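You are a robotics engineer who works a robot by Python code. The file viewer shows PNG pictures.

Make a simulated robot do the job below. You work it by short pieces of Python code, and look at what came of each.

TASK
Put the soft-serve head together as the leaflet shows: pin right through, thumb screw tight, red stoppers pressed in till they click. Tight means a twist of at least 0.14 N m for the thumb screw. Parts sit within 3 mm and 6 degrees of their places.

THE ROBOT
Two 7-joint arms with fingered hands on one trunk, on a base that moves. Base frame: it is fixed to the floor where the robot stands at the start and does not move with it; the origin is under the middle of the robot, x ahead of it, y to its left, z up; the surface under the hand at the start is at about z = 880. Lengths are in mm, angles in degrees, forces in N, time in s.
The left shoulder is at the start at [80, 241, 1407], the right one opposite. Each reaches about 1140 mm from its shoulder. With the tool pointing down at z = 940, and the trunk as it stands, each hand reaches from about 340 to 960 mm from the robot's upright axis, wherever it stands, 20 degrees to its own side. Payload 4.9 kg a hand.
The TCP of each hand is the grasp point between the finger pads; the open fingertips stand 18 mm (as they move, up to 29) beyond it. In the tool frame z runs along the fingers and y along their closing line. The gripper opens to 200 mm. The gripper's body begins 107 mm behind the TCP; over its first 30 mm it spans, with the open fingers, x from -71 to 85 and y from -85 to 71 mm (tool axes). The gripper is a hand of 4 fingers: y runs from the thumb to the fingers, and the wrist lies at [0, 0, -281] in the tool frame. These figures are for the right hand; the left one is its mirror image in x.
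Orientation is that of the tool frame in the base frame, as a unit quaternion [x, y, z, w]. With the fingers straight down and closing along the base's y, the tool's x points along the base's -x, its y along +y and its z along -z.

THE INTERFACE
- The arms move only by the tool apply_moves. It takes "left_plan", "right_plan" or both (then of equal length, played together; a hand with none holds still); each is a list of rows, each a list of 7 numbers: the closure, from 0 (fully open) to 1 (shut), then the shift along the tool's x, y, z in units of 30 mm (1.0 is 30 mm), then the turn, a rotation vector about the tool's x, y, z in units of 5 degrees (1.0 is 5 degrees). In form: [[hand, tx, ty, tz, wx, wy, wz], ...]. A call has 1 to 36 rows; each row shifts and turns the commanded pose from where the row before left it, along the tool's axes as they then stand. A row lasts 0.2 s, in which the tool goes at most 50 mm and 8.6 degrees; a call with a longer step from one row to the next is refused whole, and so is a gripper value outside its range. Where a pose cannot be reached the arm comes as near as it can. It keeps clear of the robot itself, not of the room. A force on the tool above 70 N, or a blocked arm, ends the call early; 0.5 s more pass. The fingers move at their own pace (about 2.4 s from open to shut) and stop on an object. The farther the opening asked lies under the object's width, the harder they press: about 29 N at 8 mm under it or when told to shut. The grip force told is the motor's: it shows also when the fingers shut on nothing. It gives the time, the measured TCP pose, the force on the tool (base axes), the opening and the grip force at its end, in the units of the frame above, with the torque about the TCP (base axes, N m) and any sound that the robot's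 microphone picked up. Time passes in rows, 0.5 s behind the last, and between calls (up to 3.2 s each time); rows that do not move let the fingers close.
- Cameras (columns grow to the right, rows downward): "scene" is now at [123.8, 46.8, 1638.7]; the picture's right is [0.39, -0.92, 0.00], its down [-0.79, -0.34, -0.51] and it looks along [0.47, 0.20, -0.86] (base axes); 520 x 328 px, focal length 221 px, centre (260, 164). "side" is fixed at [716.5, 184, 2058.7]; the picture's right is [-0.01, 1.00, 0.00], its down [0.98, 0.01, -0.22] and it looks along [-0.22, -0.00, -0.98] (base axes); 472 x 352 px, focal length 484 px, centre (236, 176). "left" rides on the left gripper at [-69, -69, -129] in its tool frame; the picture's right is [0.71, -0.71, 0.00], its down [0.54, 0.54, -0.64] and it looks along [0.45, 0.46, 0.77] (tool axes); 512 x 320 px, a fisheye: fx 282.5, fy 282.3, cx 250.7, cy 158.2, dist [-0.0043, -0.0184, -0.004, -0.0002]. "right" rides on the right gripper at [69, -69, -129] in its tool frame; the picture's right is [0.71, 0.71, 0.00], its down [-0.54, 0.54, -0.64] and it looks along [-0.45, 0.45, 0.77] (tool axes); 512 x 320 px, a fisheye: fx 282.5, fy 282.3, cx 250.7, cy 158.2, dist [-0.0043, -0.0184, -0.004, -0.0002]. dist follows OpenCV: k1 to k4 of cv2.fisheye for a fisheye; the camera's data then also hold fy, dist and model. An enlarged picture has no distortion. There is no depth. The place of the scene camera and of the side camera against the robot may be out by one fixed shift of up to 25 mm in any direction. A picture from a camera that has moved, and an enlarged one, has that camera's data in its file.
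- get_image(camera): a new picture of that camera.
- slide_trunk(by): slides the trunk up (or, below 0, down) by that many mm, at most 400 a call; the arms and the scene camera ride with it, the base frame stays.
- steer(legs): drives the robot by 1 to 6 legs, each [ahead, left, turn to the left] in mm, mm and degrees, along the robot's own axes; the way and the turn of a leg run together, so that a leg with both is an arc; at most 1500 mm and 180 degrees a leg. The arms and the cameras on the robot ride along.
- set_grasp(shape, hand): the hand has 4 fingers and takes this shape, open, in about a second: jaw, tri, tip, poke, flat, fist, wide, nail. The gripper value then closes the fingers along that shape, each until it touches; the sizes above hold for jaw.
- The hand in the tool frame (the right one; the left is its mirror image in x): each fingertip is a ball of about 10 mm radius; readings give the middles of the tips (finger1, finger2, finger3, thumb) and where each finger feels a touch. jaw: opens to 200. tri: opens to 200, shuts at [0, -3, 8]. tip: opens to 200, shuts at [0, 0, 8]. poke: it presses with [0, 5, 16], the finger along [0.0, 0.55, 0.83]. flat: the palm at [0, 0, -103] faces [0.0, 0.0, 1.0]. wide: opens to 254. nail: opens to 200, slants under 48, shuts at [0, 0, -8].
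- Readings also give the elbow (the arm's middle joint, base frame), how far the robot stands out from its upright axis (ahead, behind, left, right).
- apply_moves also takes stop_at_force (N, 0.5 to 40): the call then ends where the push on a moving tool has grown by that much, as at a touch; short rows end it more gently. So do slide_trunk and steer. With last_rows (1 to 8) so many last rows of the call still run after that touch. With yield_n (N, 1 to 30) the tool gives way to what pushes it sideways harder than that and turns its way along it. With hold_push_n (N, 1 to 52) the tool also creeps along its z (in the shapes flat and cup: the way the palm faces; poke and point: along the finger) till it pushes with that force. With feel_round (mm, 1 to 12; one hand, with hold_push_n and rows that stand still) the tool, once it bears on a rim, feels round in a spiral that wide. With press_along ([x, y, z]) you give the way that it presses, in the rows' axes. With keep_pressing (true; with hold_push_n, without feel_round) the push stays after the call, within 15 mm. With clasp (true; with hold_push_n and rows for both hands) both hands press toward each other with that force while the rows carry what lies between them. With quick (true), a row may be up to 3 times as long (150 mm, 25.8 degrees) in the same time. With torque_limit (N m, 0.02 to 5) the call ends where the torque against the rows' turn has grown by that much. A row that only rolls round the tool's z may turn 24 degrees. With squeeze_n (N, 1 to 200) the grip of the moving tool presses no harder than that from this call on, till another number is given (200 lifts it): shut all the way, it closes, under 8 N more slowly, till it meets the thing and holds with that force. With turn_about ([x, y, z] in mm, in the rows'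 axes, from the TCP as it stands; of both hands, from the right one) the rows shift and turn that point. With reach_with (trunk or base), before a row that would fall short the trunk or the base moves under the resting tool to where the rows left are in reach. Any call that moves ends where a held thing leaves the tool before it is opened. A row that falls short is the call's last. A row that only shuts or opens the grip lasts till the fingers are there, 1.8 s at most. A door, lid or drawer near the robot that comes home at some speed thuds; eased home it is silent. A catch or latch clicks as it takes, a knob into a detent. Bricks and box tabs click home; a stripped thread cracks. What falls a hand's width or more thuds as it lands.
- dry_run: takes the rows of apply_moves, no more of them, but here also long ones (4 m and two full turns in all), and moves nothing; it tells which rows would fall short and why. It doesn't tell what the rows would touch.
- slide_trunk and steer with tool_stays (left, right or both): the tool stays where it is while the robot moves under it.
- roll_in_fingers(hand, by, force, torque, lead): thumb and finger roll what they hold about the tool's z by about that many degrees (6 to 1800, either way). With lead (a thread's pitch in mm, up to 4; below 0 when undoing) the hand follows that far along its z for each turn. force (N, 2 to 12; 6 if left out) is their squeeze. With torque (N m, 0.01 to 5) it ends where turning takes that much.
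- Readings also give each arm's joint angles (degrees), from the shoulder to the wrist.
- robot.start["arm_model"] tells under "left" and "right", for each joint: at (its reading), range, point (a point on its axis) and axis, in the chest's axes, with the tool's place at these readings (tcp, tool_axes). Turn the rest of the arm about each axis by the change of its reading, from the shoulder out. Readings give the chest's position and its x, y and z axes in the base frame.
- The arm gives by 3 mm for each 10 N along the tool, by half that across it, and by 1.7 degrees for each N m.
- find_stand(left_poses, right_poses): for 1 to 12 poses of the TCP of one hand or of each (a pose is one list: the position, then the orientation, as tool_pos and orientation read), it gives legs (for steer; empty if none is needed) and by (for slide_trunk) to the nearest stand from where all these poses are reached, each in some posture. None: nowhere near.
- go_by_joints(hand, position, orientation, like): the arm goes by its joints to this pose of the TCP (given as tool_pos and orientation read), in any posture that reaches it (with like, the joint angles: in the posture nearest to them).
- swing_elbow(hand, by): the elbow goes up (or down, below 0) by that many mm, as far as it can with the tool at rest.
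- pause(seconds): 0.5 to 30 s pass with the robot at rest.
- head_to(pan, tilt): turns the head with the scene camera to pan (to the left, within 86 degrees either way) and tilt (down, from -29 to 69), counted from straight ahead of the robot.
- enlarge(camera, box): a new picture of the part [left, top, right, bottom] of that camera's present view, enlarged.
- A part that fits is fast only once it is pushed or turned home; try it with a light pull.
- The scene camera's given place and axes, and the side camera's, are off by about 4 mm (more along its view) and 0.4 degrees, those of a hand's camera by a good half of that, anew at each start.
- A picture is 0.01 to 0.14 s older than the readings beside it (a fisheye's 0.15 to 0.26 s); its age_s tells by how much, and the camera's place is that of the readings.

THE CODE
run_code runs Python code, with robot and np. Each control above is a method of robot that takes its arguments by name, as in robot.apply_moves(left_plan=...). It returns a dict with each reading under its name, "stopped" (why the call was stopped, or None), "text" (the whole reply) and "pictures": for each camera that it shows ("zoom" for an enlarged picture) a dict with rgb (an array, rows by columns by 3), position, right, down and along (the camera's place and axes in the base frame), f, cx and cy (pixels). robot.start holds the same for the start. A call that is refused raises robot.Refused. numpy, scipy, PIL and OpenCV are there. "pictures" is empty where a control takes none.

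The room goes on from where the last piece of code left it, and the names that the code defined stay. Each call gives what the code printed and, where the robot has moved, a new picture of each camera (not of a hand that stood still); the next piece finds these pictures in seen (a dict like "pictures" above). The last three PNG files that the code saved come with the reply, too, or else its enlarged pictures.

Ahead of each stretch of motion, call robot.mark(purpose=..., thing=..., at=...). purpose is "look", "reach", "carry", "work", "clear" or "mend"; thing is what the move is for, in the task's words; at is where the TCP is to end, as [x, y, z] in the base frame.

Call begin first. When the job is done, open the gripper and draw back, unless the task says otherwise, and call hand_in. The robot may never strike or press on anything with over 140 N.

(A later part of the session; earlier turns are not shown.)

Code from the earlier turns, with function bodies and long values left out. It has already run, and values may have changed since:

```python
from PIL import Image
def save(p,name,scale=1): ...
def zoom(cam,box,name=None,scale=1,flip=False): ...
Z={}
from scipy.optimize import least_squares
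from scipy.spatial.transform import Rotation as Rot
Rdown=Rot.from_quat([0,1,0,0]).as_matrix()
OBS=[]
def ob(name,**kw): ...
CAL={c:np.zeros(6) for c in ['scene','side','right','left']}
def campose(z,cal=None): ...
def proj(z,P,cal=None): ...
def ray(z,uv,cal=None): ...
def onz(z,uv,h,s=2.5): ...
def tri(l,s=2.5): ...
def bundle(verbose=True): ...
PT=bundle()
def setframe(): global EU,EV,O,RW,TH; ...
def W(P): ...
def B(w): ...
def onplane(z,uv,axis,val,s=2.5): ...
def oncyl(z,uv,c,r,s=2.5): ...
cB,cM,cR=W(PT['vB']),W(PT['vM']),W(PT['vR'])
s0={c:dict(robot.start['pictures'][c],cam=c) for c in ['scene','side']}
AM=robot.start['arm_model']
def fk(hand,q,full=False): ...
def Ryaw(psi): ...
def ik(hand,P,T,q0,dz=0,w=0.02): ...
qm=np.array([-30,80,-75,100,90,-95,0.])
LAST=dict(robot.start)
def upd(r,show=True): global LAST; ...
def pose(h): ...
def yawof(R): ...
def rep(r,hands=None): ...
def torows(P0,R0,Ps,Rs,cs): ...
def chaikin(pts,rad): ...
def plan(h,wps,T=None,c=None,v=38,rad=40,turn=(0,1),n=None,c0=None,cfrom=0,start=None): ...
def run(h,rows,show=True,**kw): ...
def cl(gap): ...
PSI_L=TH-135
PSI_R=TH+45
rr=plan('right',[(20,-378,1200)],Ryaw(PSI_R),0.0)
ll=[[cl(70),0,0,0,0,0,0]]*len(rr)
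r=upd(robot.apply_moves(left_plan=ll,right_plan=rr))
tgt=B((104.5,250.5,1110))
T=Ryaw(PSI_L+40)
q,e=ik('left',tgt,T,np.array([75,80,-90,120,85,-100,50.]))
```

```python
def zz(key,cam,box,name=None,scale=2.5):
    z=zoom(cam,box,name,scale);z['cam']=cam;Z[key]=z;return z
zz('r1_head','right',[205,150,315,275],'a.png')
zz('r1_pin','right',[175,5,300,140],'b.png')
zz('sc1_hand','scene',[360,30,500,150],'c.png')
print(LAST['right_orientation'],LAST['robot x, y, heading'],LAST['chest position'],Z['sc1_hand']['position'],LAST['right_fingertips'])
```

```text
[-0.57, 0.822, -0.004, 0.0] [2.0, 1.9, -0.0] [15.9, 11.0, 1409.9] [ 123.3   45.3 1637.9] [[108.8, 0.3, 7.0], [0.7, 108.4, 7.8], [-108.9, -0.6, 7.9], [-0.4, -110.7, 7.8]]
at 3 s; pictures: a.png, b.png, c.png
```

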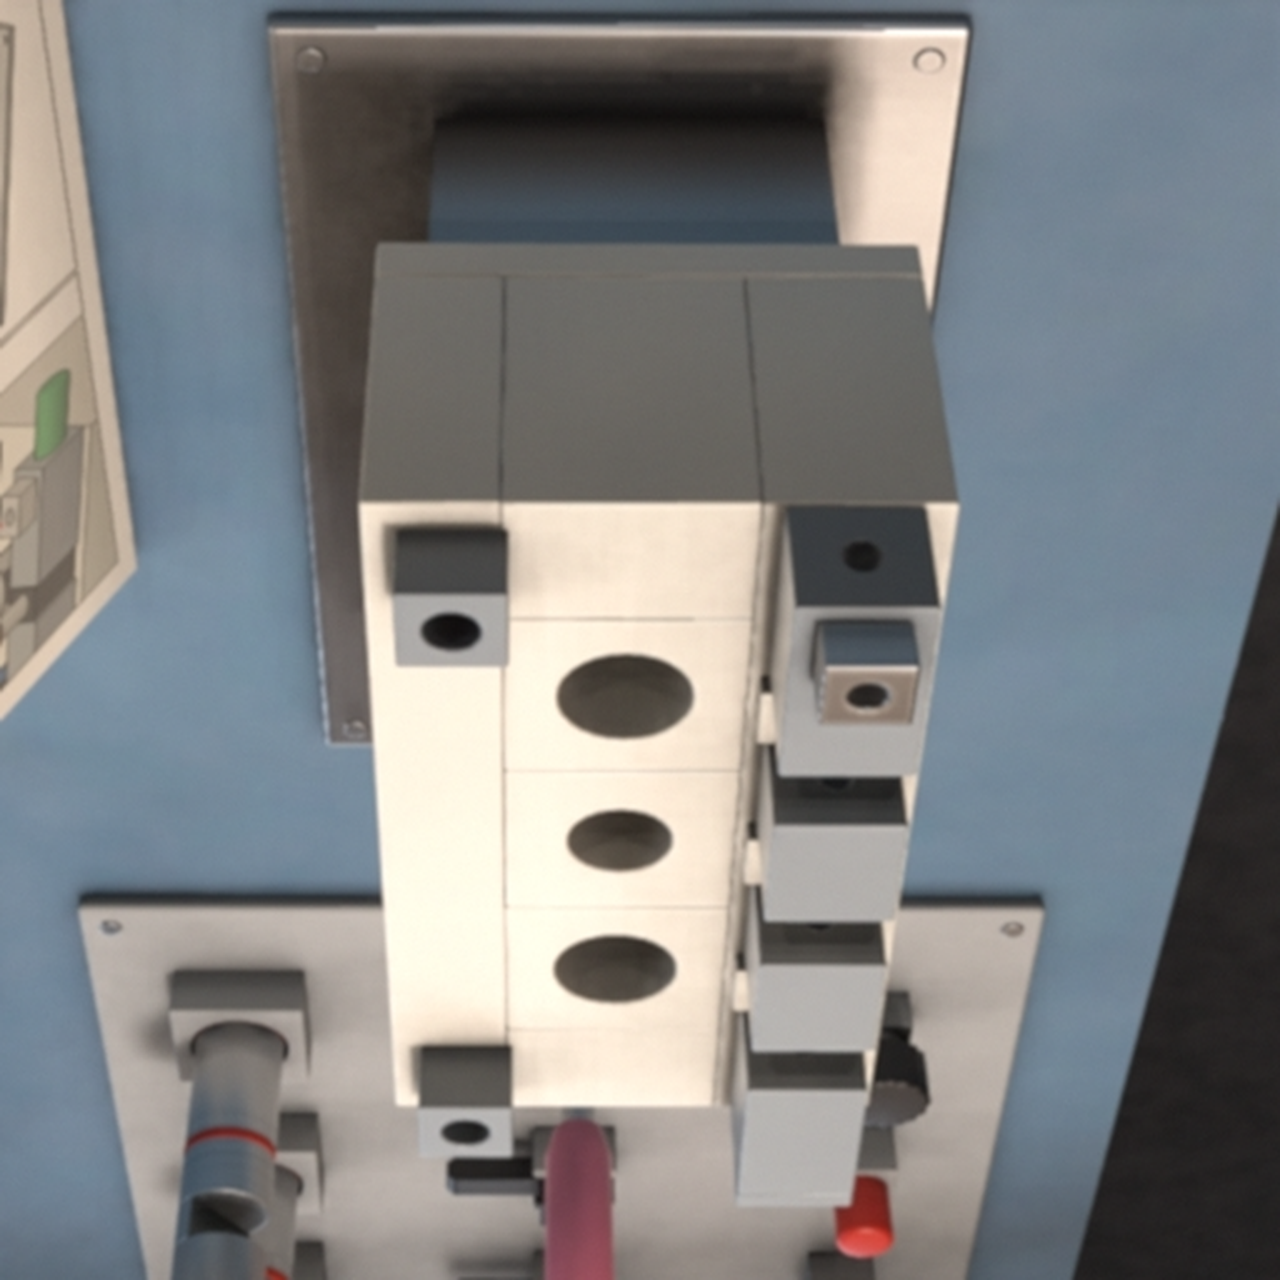

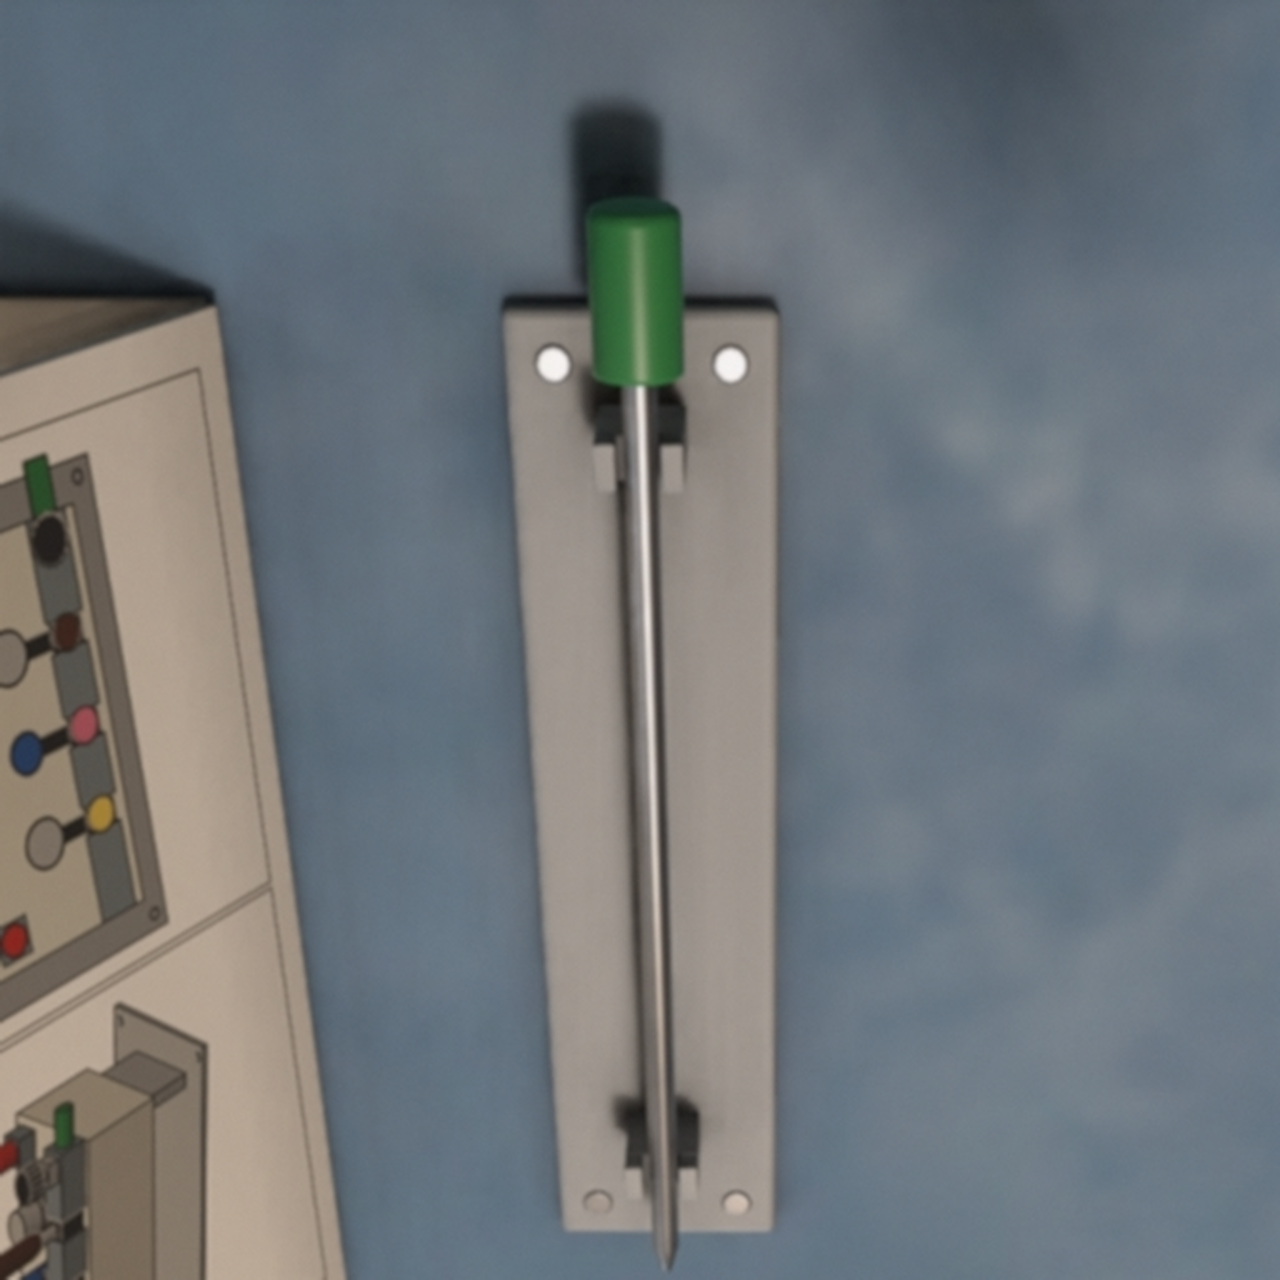

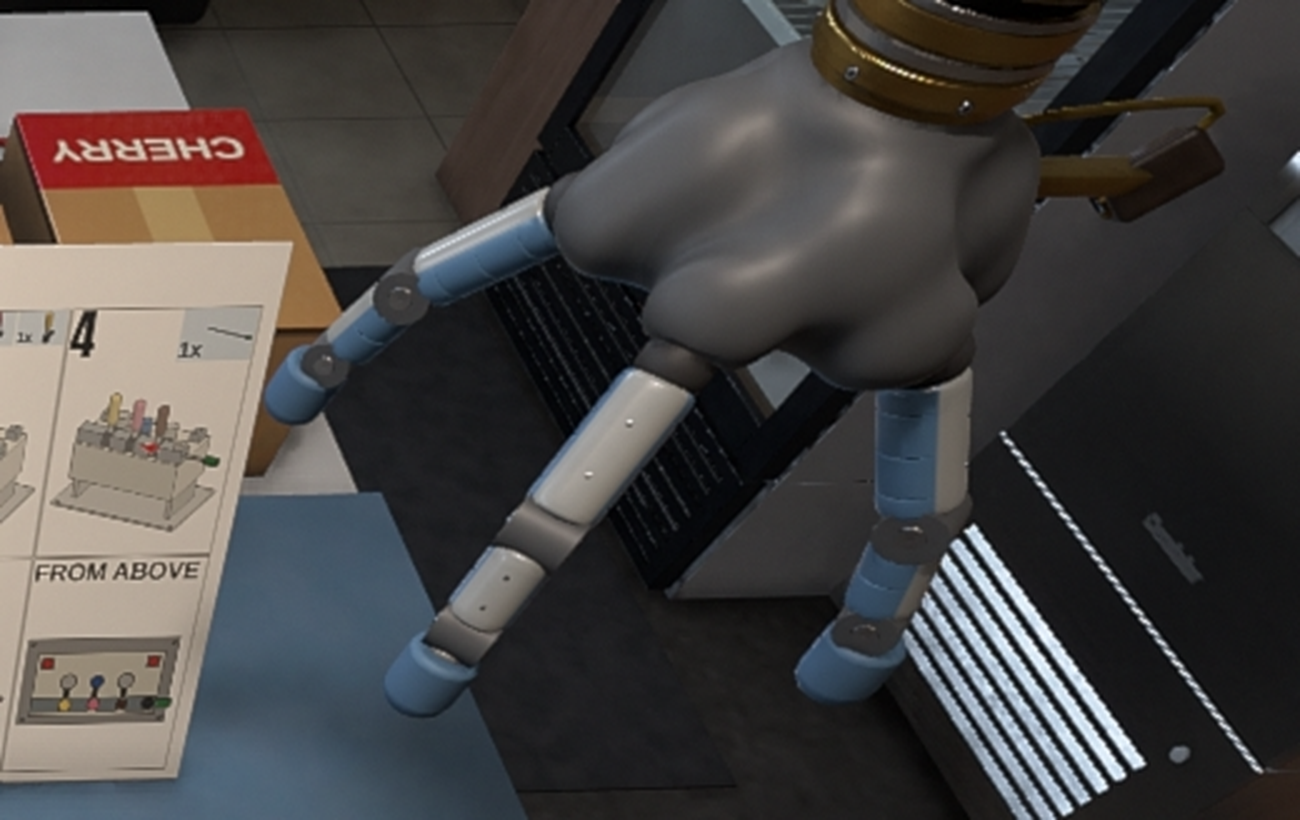

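```python
for n,uv in dict(holeR=(625,696),holeM=(620,840),holeL=(615,968),stopR=(451,631),stopL=(465,1132),scrH=(868,696),bFR=(929,61),bBR=(310,60),tBR=(111,926),tFR=(1013,928),lug4FR=(939,605),lug3FR=(906,824),lug2FR=(885,964),lug1FR=(865,1089),l4=(502,618),l3=(504,770),l2=(505,906)).items(): ob(n,r1_head=uv)
for n,uv in dict(pFR=(730,364),pBR=(553,364),pFL=(736,1203),pBL=(597,1203),pintip=(668,1270)).items(): ob(n,r1_pin=uv)
ob('pBR',sd_pin=(297,688))
ob('pinhole',r1_head=(861,556),r_gap=(357,65))
old=dict(PT)
PT=bundle();setframe();print(TH,O)
for n in ['holeL','holeM','holeR','pinhole','scrH','stopL','stopR','vR','vM','vB','pintip','tFR']: print(n,W(PT[n]),PT[n]-old.get(n,PT[n]))
tgt=B((104.5,250.5,1100));T=Ryaw(PSI_L+40)
robot.mark(purpose='reach',thing='silver valve',at=tgt.tolist())
try:
    r=upd(robot.go_by_joints(hand='left',position=tgt.tolist(),orientation=Rot.from_matrix(T).as_quat().tolist(),like=[float(x) for x in q]))
    print(r['left_joint angles'],r['left_elbow'])
except robot.Refused as e: print('refused',e)
```

```text
{'scene': array([-3.  , 10.29,  1.42, -0.09,  0.2 ,  0.5 ]), 'side': array([-2.52, 12.94, -1.  , -0.15, -0.14,  0.03]), 'right': array([ 0.16, -1.19, -0.89, -0.21, -0.06, -0.25]), 'left': array([ 0., -0., -0., -0., -0.,  0.])}
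rms 0.2942372011567556
24.555859819559828 [518.58 185.2    0.  ]
holeL [  -0.01   48.14 1001.92] [-0.28  0.38 -2.06]
holeM [   0.06    0.01 1001.94] [-0.23  0.21 -2.  ]
holeR [  -0.05  -48.15 1001.9 ] [-0.04  0.09 -2.05]
pinhole [ -40.82 -105.1  1014.07] [0. 0. 0.]
scrH [ -41.01  -93.3  1035.99] [-0.29 -0.16 -2.01]
stopL [  33.11   88.22 1018.24] [-0.27  0.62 -1.9 ]
stopR [  33.17  -88.2  1017.88] [-0.04 -0.11 -1.4 ]
vR [105.26 251.11 983.44] [-0.19  1.05 -1.96]
vM [105.28 331.4  983.2 ] [-0.32  1.25 -2.13]
vB [105.22 411.57 983.31] [-0.45  1.44 -2.3 ]
pintip [  39.76 -175.48  909.15] [ 0.16 -0.43 -0.4 ]
tFR [-121.22  209.68  887.99] [-0.53  0.14 -2.29]
t 13.3 stopped: None
left W [ 104.66  249.47 1101.2 ] yaw -70.46 zax [0.1  0.06] F [ 0.27 -0.12 -0.7 ] T [ 0.02 -0.01  0.02] gap 69.7 grip 0.1
right W [  16.55 -379.39 1200.1 ] yaw 69.48 zax [-0.05 -0.36] F [-0.36  0.17 -0.6 ] T [-0.02 -0.04  0.01] gap 199.8 grip 0.1
[85.7, 80.7, -87.3, 126.4, 83.3, -97.4, 59.6] [153.3, 678.4, 1336.8]
at 13 s; pictures: scene, left, side
```

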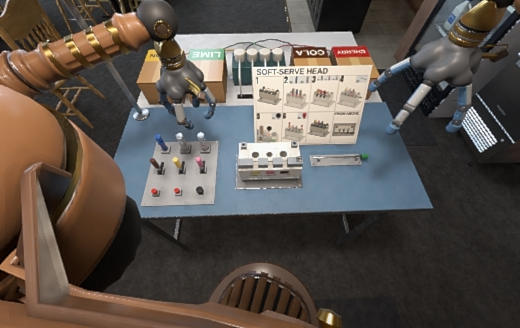

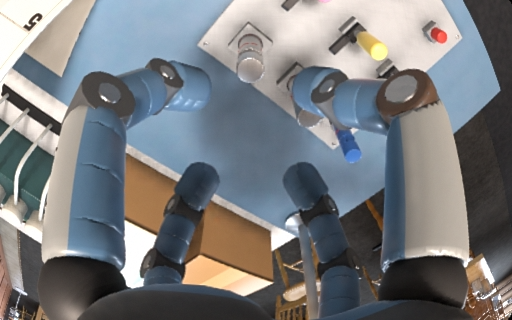

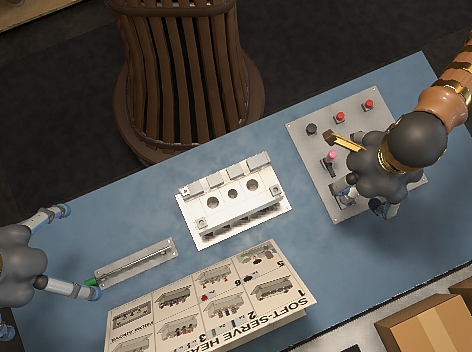

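```python
zz('l1_v','left',[218,15,283,90],'a.png')
zz('l1_tray','left',[190,0,480,175],'b.png')
zz('r2_v','right',[205,225,255,290],'c.png')
```

```text
at 13 s; pictures: a.png, b.png, c.png
```

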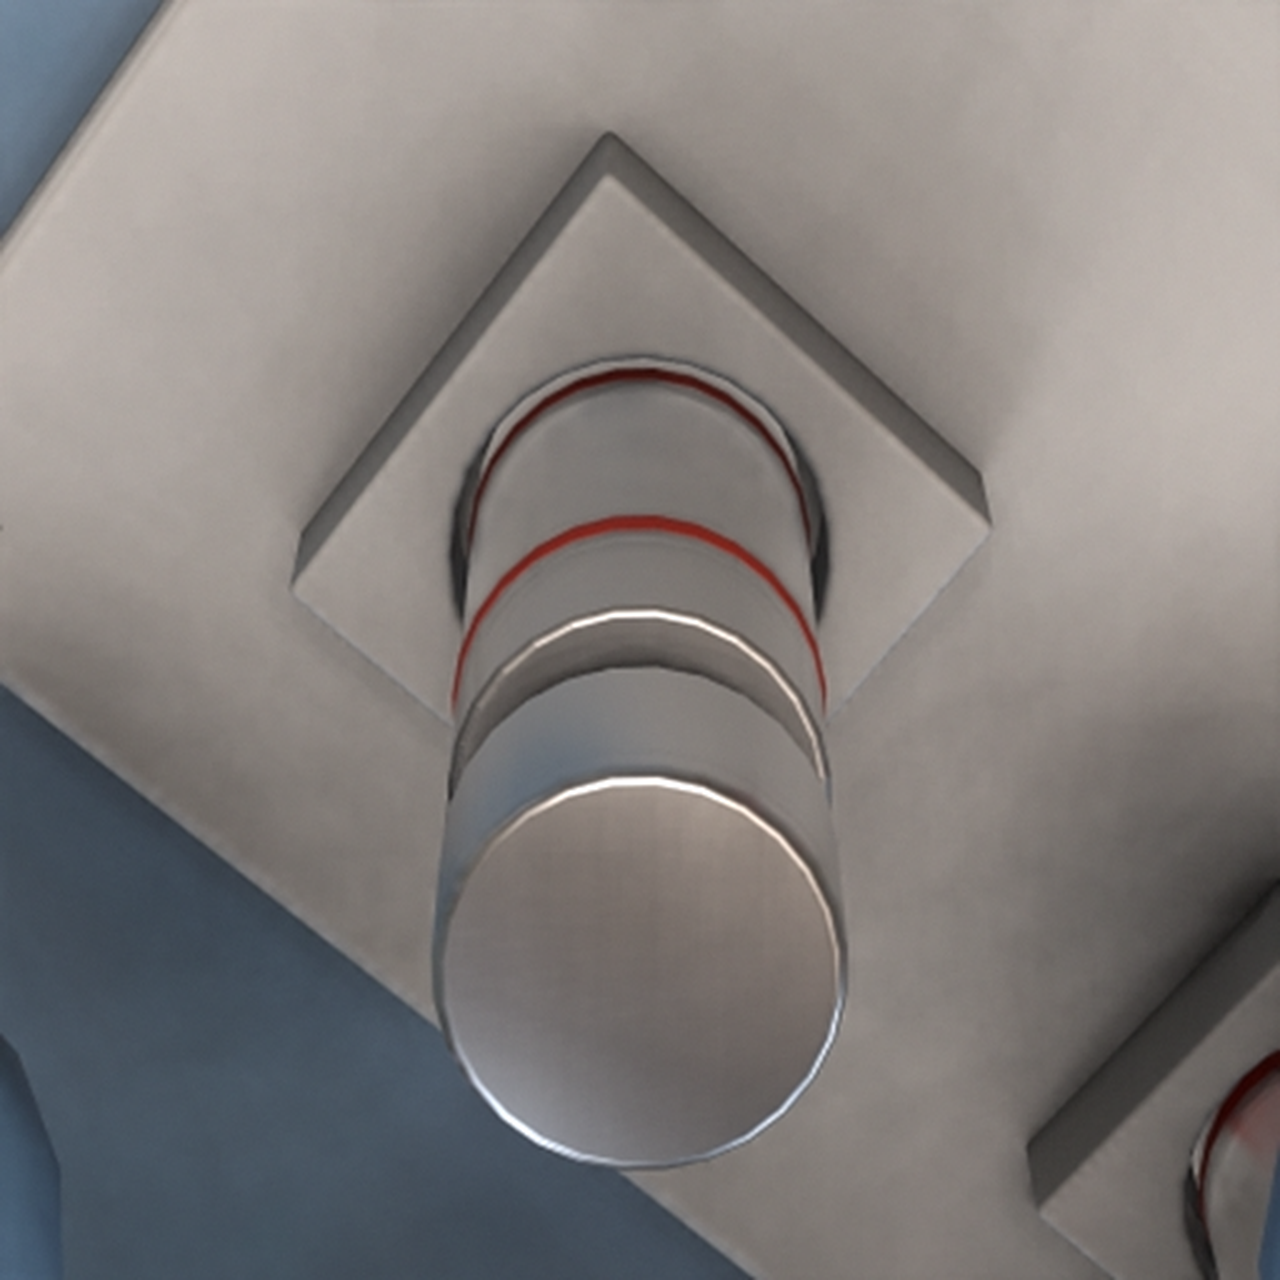

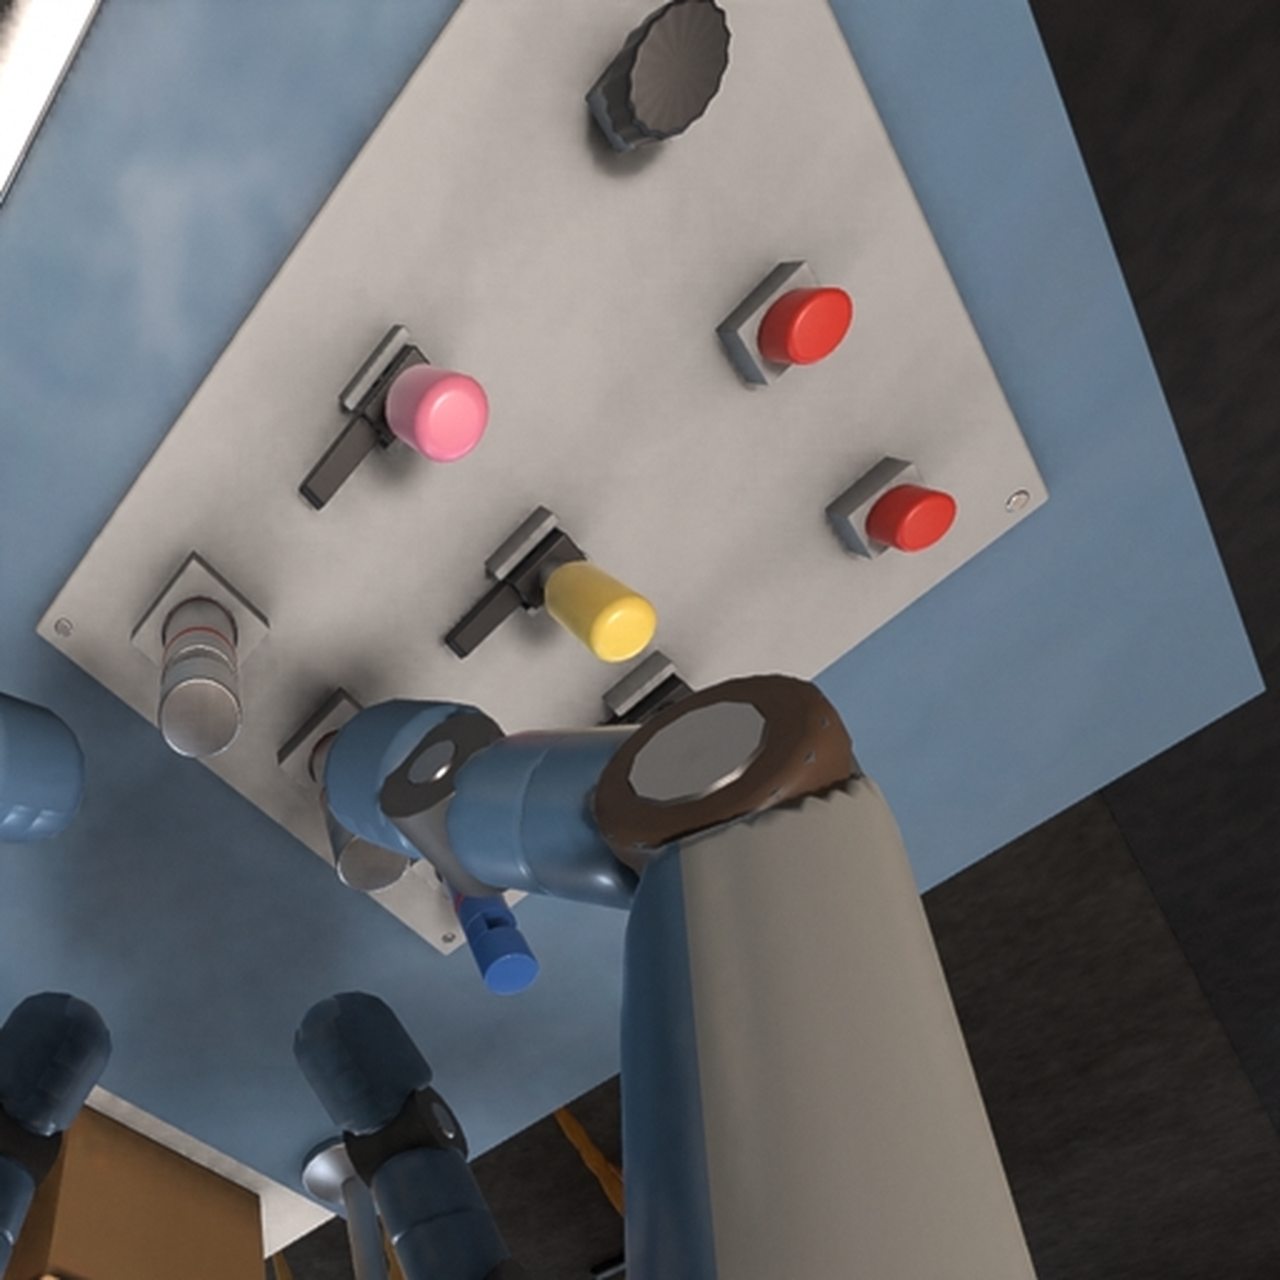

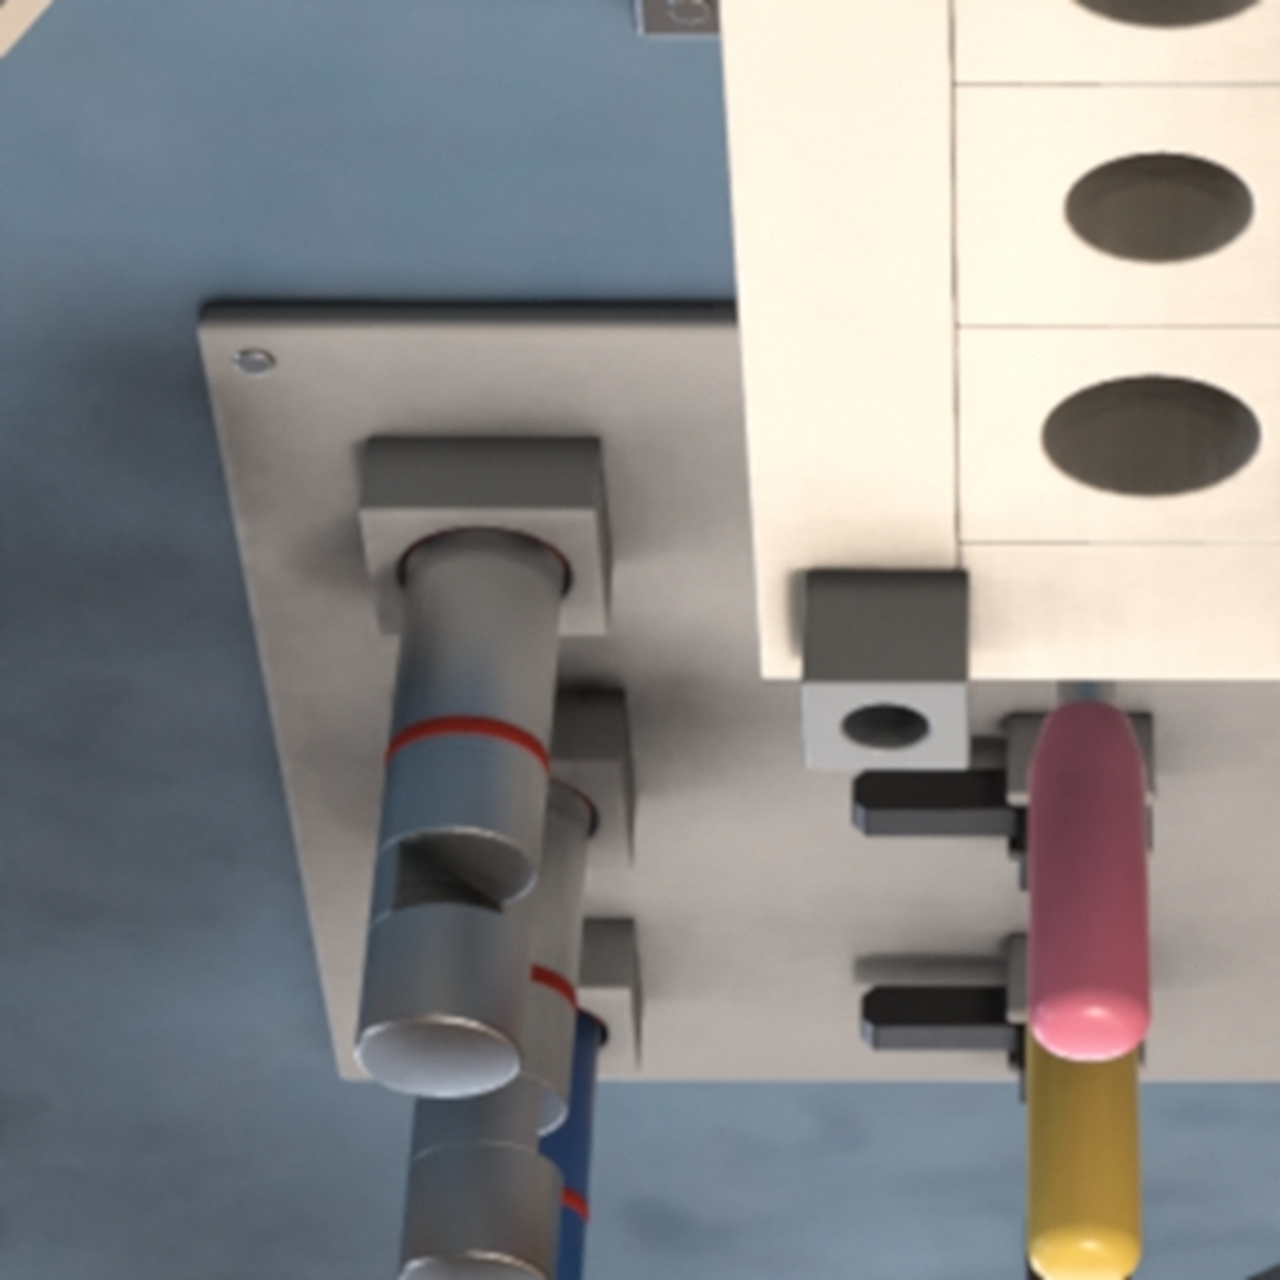

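```python
ob('vR',l1_v=(641,971));ob('tBR',l1_tray=(64,628),r2_v=(254,361));ob('tFL',l1_tray=(1017,501));ob('tBL',l1_tray=(448,937))
ob('vB',l1_tray=(511,974));ob('pink',l1_tray=(449,419));ob('yellow',l1_tray=(625,628));ob('red2',l1_tray=(819,325));ob('red1',l1_tray=(925,519));ob('screw',l1_tray=(682,66))
ob('vR',r2_v=(438,1056));ob('holeL',r2_v=(1151,435));ob('stopL',r2_v=(885,726))
old=dict(PT);PT=bundle();setframe();print(TH,O)
for n in ['holeL','holeM','holeR','pinhole','scrH','vR','vM','vB','pink','yellow','brown','red1','red2','screw']: print(n,W(PT[n]),PT[n]-old.get(n,PT[n]))
def crop(key,box,name,k=4,gamma=1.0,s=2.5):
    im=Image.fromarray(Z[key]['rgb']);b=[x/s for x in box]
    im=im.resize((int((box[2]-box[0])*k),int((box[3]-box[1])*k)),Image.BICUBIC,box=b)
    a=np.array(im).astype(float);lo,hi=np.percentile(a,0.5),np.percentile(a,99);a=np.clip((a-lo)/(hi-lo),0,1)**gamma
    Image.fromarray((a*255).astype(np.uint8)).save(name)
crop('r2_v',(350,780,600,980),'a.png',4,0.7)
zz('l1_b','left',[325,118,372,168],'b.png')
zz('sc2_v','scene',[186,128,214,152],'c.png')
```

```text
{'scene': array([-3.09, 10.67,  1.63, -0.12,  0.2 ,  0.54]), 'side': array([-0.74, 12.96, -0.73, -0.07, -0.11,  0.07]), 'right': array([ 0.05, -1.16, -0.34, -0.17, -0.05, -0.21]), 'left': array([ 0.09,  0.4 , -0.08, -0.06,  0.09, -0.02])}
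rms 0.32826867677326743
24.475442037693 [518.69 185.61   0.  ]
holeL [   0.04   48.24 1001.31] [ 0.17  0.55 -0.61]
holeM [   0.02   -0.02 1001.23] [ 0.08  0.37 -0.71]
holeR [  -0.06  -48.22 1001.21] [ 0.06  0.31 -0.7 ]
pinhole [ -40.79 -105.27 1013.47] [ 0.04  0.26 -0.6 ]
scrH [ -40.98  -93.46 1035.37] [ 0.05  0.27 -0.62]
vR [105.33 251.54 982.49] [ 0.37  0.84 -0.94]
vM [105.19 331.9  982.44] [ 0.3   0.89 -0.76]
vB [105.1  412.2  982.57] [ 0.32  1.04 -0.74]
pink [  5.06 251.33 976.58] [ 0.59  0.84 -1.39]
yellow [  4.39 331.82 977.37] [-0.11  0.57 -0.17]
brown [  4.1  412.01 979.03] [ 0.1   1.   -0.67]
red1 [-86.55 411.72 918.83] [ 0.06  1.   -1.09]
red2 [-85.93 331.46 919.3 ] [-0.05  0.72 -0.6 ]
screw [-86.   251.15 919.98] [-0.5   0.85  0.28]
at 13 s; pictures: a.png, b.png, c.png
```

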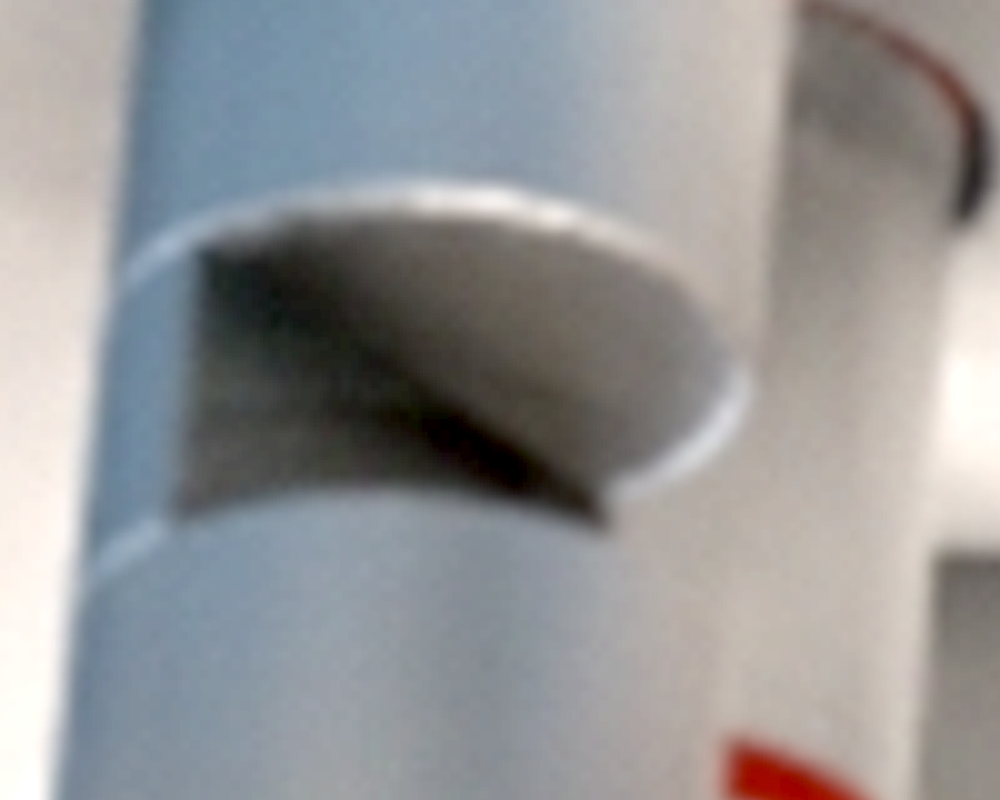

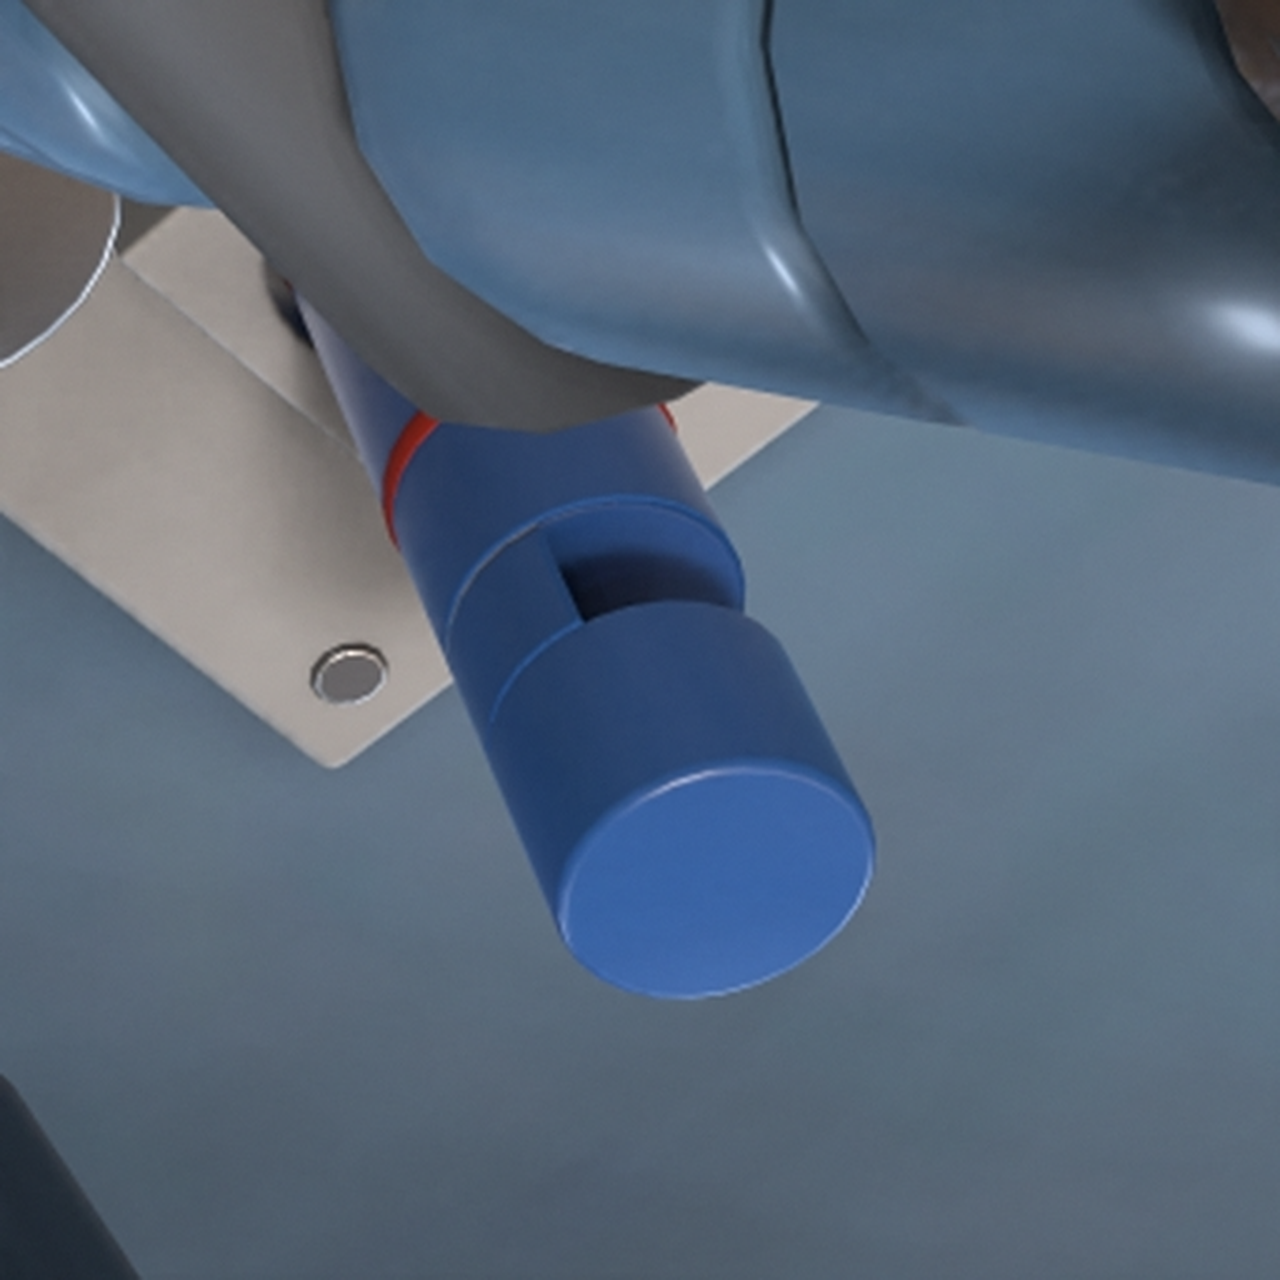

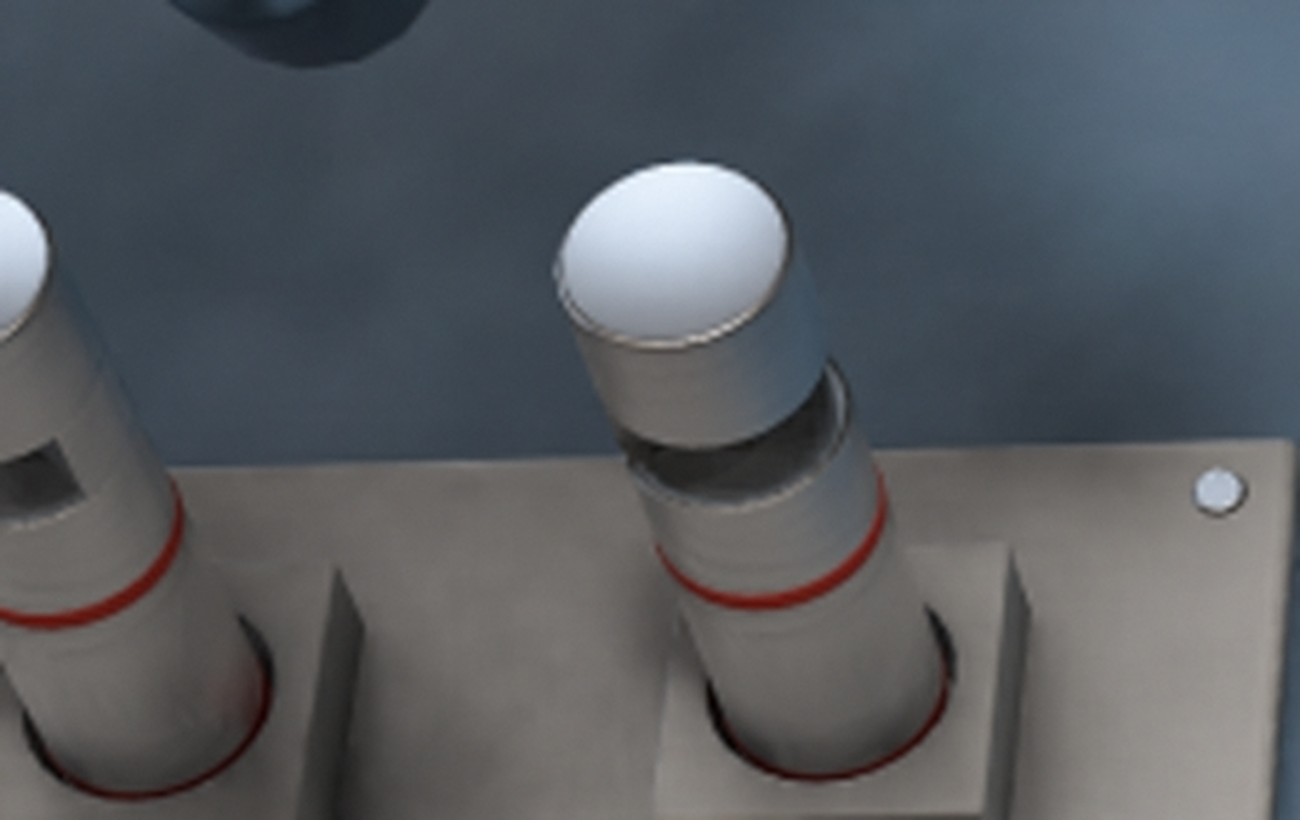

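```python
DIST=[('holeL','holeR',96),('l1','l4',144),('vR','vB',160),('vR','vM',80),('red1','screw',160)]
def bundle(verbose=True):
    names=sorted(set(o[0] for o in OBS));idx={n:i for i,n in enumerate(names)}
    P0=np.array([tri([(k,uv) for n2,k,uv in OBS if n2==n],1) for n in names])
    cams=['scene','side','right','left']
    def unpack(x): return {c:x[6*i:6*i+6] for i,c in enumerate(cams)},x[24:].reshape(-1,3)
    keys=sorted(set(o[1] for o in OBS))
    G={k:(np.array([idx[o[0]] for o in OBS if o[1]==k]),np.array([o[2] for o in OBS if o[1]==k]),[o[0] for o in OBS if o[1]==k]) for k in keys}
    def res(x):
        cal,P=unpack(x);r=[]
        for k in keys:
            i,uv,_=G[k];sg=max(0.5,Z[k]['f']/2500)
            r+=list(((proj(Z[k],P[i],cal)-uv)/sg).ravel())
        for c in cams:
            h=c in('left','right')
            r+=list(cal[c][:3]/(1.5 if h else 12))+list(cal[c][3:]/(0.2 if h else 0.35))
        for grp in [['holeL','holeM','holeR','l1','l2','l3','l4'],['tFL','tFR','tBR','tBL'],['pBL','pFL','pFR','pBR'],['vR','vM','vB']]:
            zz_=np.array([P[idx[g]][2] for g in grp]);r+=list((zz_-zz_.mean())/0.2)
        for a,b,d in DIST: r.append((np.linalg.norm((P[idx[a]]-P[idx[b]])[:2])-d)/0.1)
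        return np.array(r)
    s=least_squares(res,np.r_[np.concatenate([CAL[c] for c in cams]),P0.ravel()],loss='soft_l1')
    cal,P=unpack(s.x);CAL.update(cal)
    if verbose:
        print(CAL)
        for k in keys:
            i,uv,nn=G[k];e=proj(Z[k],P[i])-uv
            d=np.linalg.norm(P[i]-Z[k]['position'],axis=1)[:,None]/Z[k]['f']
            print(k,'mean mm',(e*d).mean(0),'max',np.abs(e*d).max().round(2))
    return {n:P[idx[n]] for n in names}
ob('vB',l1_b=(718,882));ob('tBL',l1_b=(349,676))
PT=bundle();setframe();print(TH,O)
for n in ['holeL','holeM','holeR','pinhole','scrH','vR','vM','vB','pink','yellow','brown','red1','red2','screw']: print(n,W(PT[n]))
zt=PT['vR'][2]
c=onplane(Z['r2_v'],(438,1056),2,zt)
a=onplane(Z['r2_v'],(400,841),2,zt-31)-c;b=onplane(Z['r2_v'],(501.8,905),2,zt-31)-c
print(a,b,np.degrees(np.arctan2(*(a-b)[1::-1]))-90+360)
print(oncyl(Z['r2_v'],(400,842.5),c,12.5),oncyl(Z['r2_v'],(393.5,911),c,12.5), 'far',np.degrees(np.arccos(b[0]/12.5)))
c=onplane(Z['sd_v'],(240,538),2,zt);print(oncyl(Z['sd_v'],(184,624),c,12.5),oncyl(Z['sd_v'],(168,634),c,12.5))
c=onplane(Z['l1_b'],(718,882),2,zt);print('B',oncyl(Z['l1_b'],(583,621),c,10),oncyl(Z['l1_b'],(541,527),c,10))
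print('vR by left',onplane(Z['l1_v'],(641,971),2,zt),np.linalg.norm(onplane(Z['l1_v'],(434,971),2,zt)-onplane(Z['l1_v'],(849,971),2,zt)))
```

```text
{'scene': array([-1.97, 10.48,  0.28, -0.05,  0.23,  0.53]), 'side': array([-1.9 , 12.68, -2.88, -0.14, -0.14,  0.05]), 'right': array([-0.21, -0.95, -0.14, -0.19, -0.07, -0.23]), 'left': array([-1.21,  0.34, -0.31,  0.02,  0.1 , -0.06])}
l1_b mean mm [ 0.01 -0.02] max 0.04
l1_tray mean mm [0.05 0.08] max 0.91
l1_v mean mm [-0.01  0.01] max 0.01
r1_head mean mm [-0.04  0.08] max 0.51
r1_pin mean mm [-0.04 -0.07] max 0.24
r2_v mean mm [ 0.21 -0.27] max 0.63
r_gap mean mm [ 0.   -0.01] max 0.01
r_head mean mm [-0.   -0.03] max 0.53
r_pin mean mm [0.09 0.03] max 0.22
r_tray mean mm [-0.23 -0.05] max 1.59
sc_head mean mm [-0.01  0.01] max 0.51
sc_pin mean mm [ 0.01 -0.06] max 0.24
sc_tray mean mm [-0.15 -0.  ] max 0.85
sc_v1 mean mm [0.17 0.  ] max 0.44
sc_v2 mean mm [-0.08 -0.01] max 0.08
sd_head mean mm [0.04 0.03] max 0.64
sd_pin mean mm [-0.12 -0.21] max 0.71
sd_tray mean mm [-0.12  0.07] max 0.98
sd_v mean mm [ 0.09 -0.02] max 0.14
24.517316908098707 [519.43 184.95   0.  ]
holeL [   0.03   48.01 1002.34]
holeM [   0.03    0.   1002.29]
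holeR [  -0.06  -48.01 1002.25]
pinhole [ -40.73 -104.89 1014.39]
scrH [ -40.92  -93.13 1036.25]
vR [105.13 250.68 983.82]
vM [104.97 330.67 983.84]
vB [104.93 410.69 983.89]
pink [  5.33 250.57 977.52]
yellow [  4.64 330.72 978.41]
brown [  4.34 410.6  980.13]
red1 [-85.95 410.35 920.  ]
red2 [-85.38 330.35 920.55]
screw [-85.48 250.35 921.15]
[  8.51  -6.41 -31.  ] [ -6.2   13.96 -31.  ] 215.81443862976096
[310.18 954.7 ] [309.32 965.83] far 119.71174888276867
[310.39 962.54] [308.84 951.41]
B [256.2 965.4] [255.87 954.27]
vR by left [105.11 250.68 983.82] 25.77674546002888
at 13 s; pictures: none, as the robot has not moved
```

```python
w=W(PT['vR']);tg=(w[0],w[1],w[2]-0.5)
robot.mark(purpose='reach',thing='silver valve',at=B(tg).tolist())
r=run('left',plan('left',[(w[0],w[1],1040),tg],Ryaw(PSI_L+34),cl(46),v=22,turn=(0,0.6)))
print(r['left_fingertips'])
zz('l2_v','left',[180,70,320,210],'a.png',2)
```

```text
t 15.2 stopped: None
left W [104.03 251.79 981.7 ] yaw -76.44 zax [-0.1  -0.05] F [ 0.78 -0.46  0.3 ] T [ 0.05 -0.03  0.  ] gap 46.5 grip 0.1
left joints allow a turn about the tool's z of: [220.0, -130.0]
[[-32.4, 0.7, 7.9], [0.2, 33.8, 7.4], [33.3, -0.2, 8.4], [0.2, -31.6, 8.5]]
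at 15 s; pictures: scene, left, side, a.png
```

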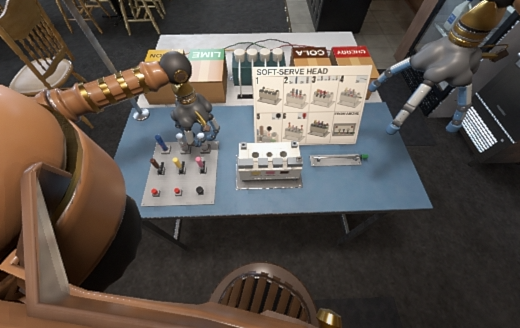

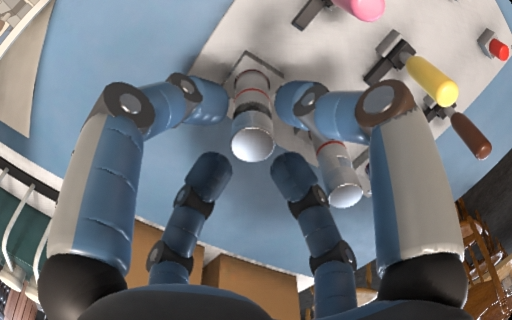

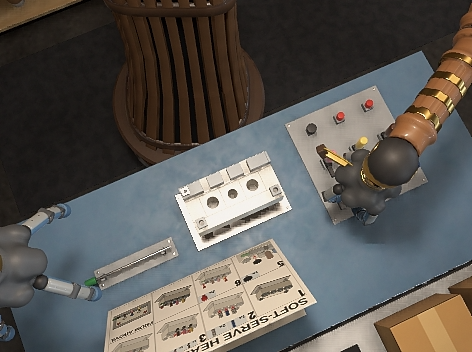

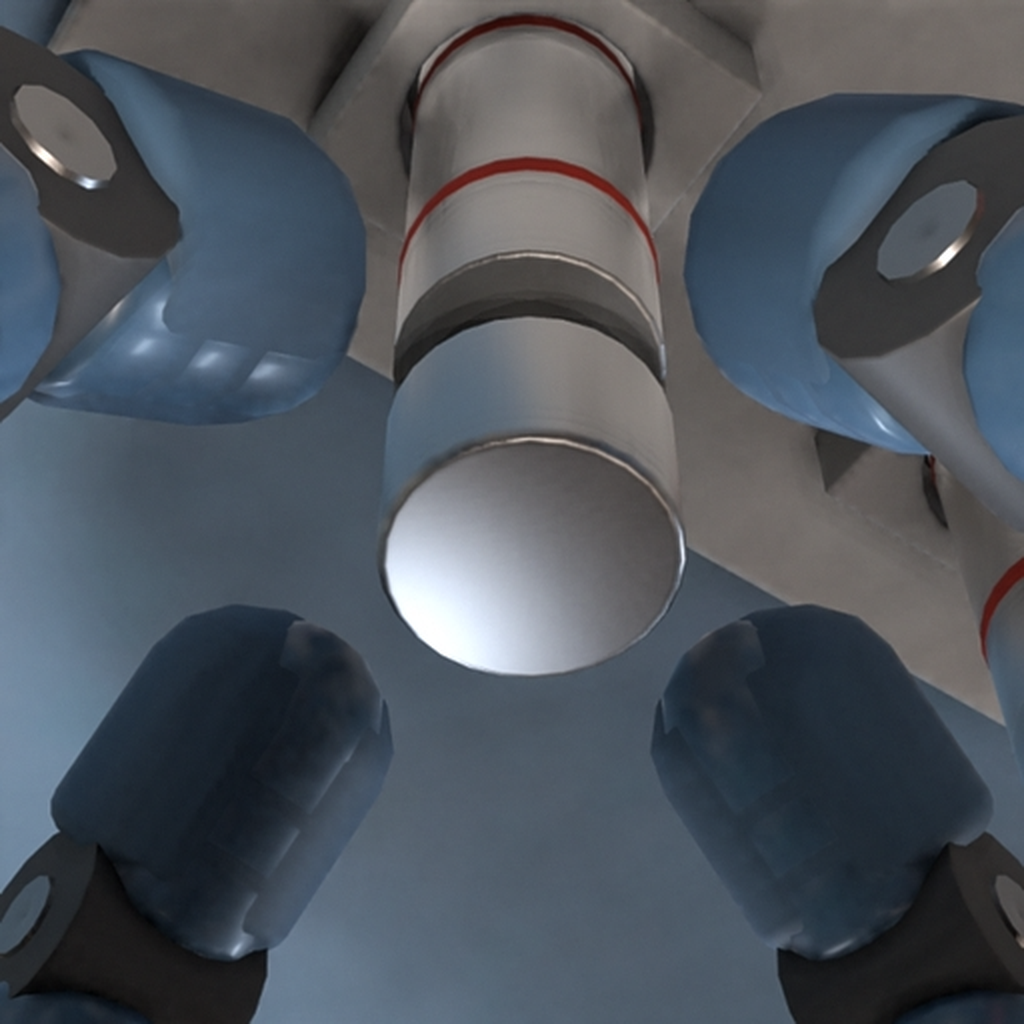

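```python
z=Z['l2_v']
c=onplane(z,(533,555),2,zt,2);print(c,W(pose('left')[0]),np.linalg.norm(onplane(z,(380,555),2,zt,2)-onplane(z,(686,555),2,zt,2)))
p,R=pose('left')
print('tool axis px',proj(z,p)*2,[proj(z,p+R@np.array(t))*2 for t in LAST['left_fingertips']])
print('cam in tool',R.T@(z['position']-p))
from PIL import ImageDraw
def circ(c,r,n=48,axis=2):
    a=np.linspace(0,2*np.pi,n+1);o=np.zeros((n+1,3));i,j=[k for k in range(3) if k!=axis];o[:,i]=r*np.cos(a);o[:,j]=r*np.sin(a);return np.array(c)+o
def overlay(key,curves,name,s=2.5):
    z=Z[key];im=Image.fromarray(z['rgb']);im=im.resize((int(im.width*s),int(im.height*s)),Image.LANCZOS);d=ImageDraw.Draw(im)
    for cv in curves:
        col='lime'
        if isinstance(cv,tuple): cv,col=cv
        uv=proj(z,B(cv))*s;d.line([tuple(x) for x in uv],fill=col,width=1)
    im.save(name)
w=W(PT['vR'])
overlay('l2_v',[circ(w,13),circ(w-[0,0,19],13),circ(w-[0,0,30.5],13)],'a.png',2)
zz('l2_m','left',[305,130,375,215],'b.png')
```

```text
[104.95 252.53 983.82] [104.03 251.79 981.7 ] 25.252069790544713
tool axis px [531.67 528.2 ] [array([235.55, 238.37]), array([276.25, 687.38]), array([781.64, 676.1 ]), array([817.57, 238.14])]
cam in tool [ -68.33  -68.18 -130.11]
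at 15 s; pictures: a.png, b.png
```

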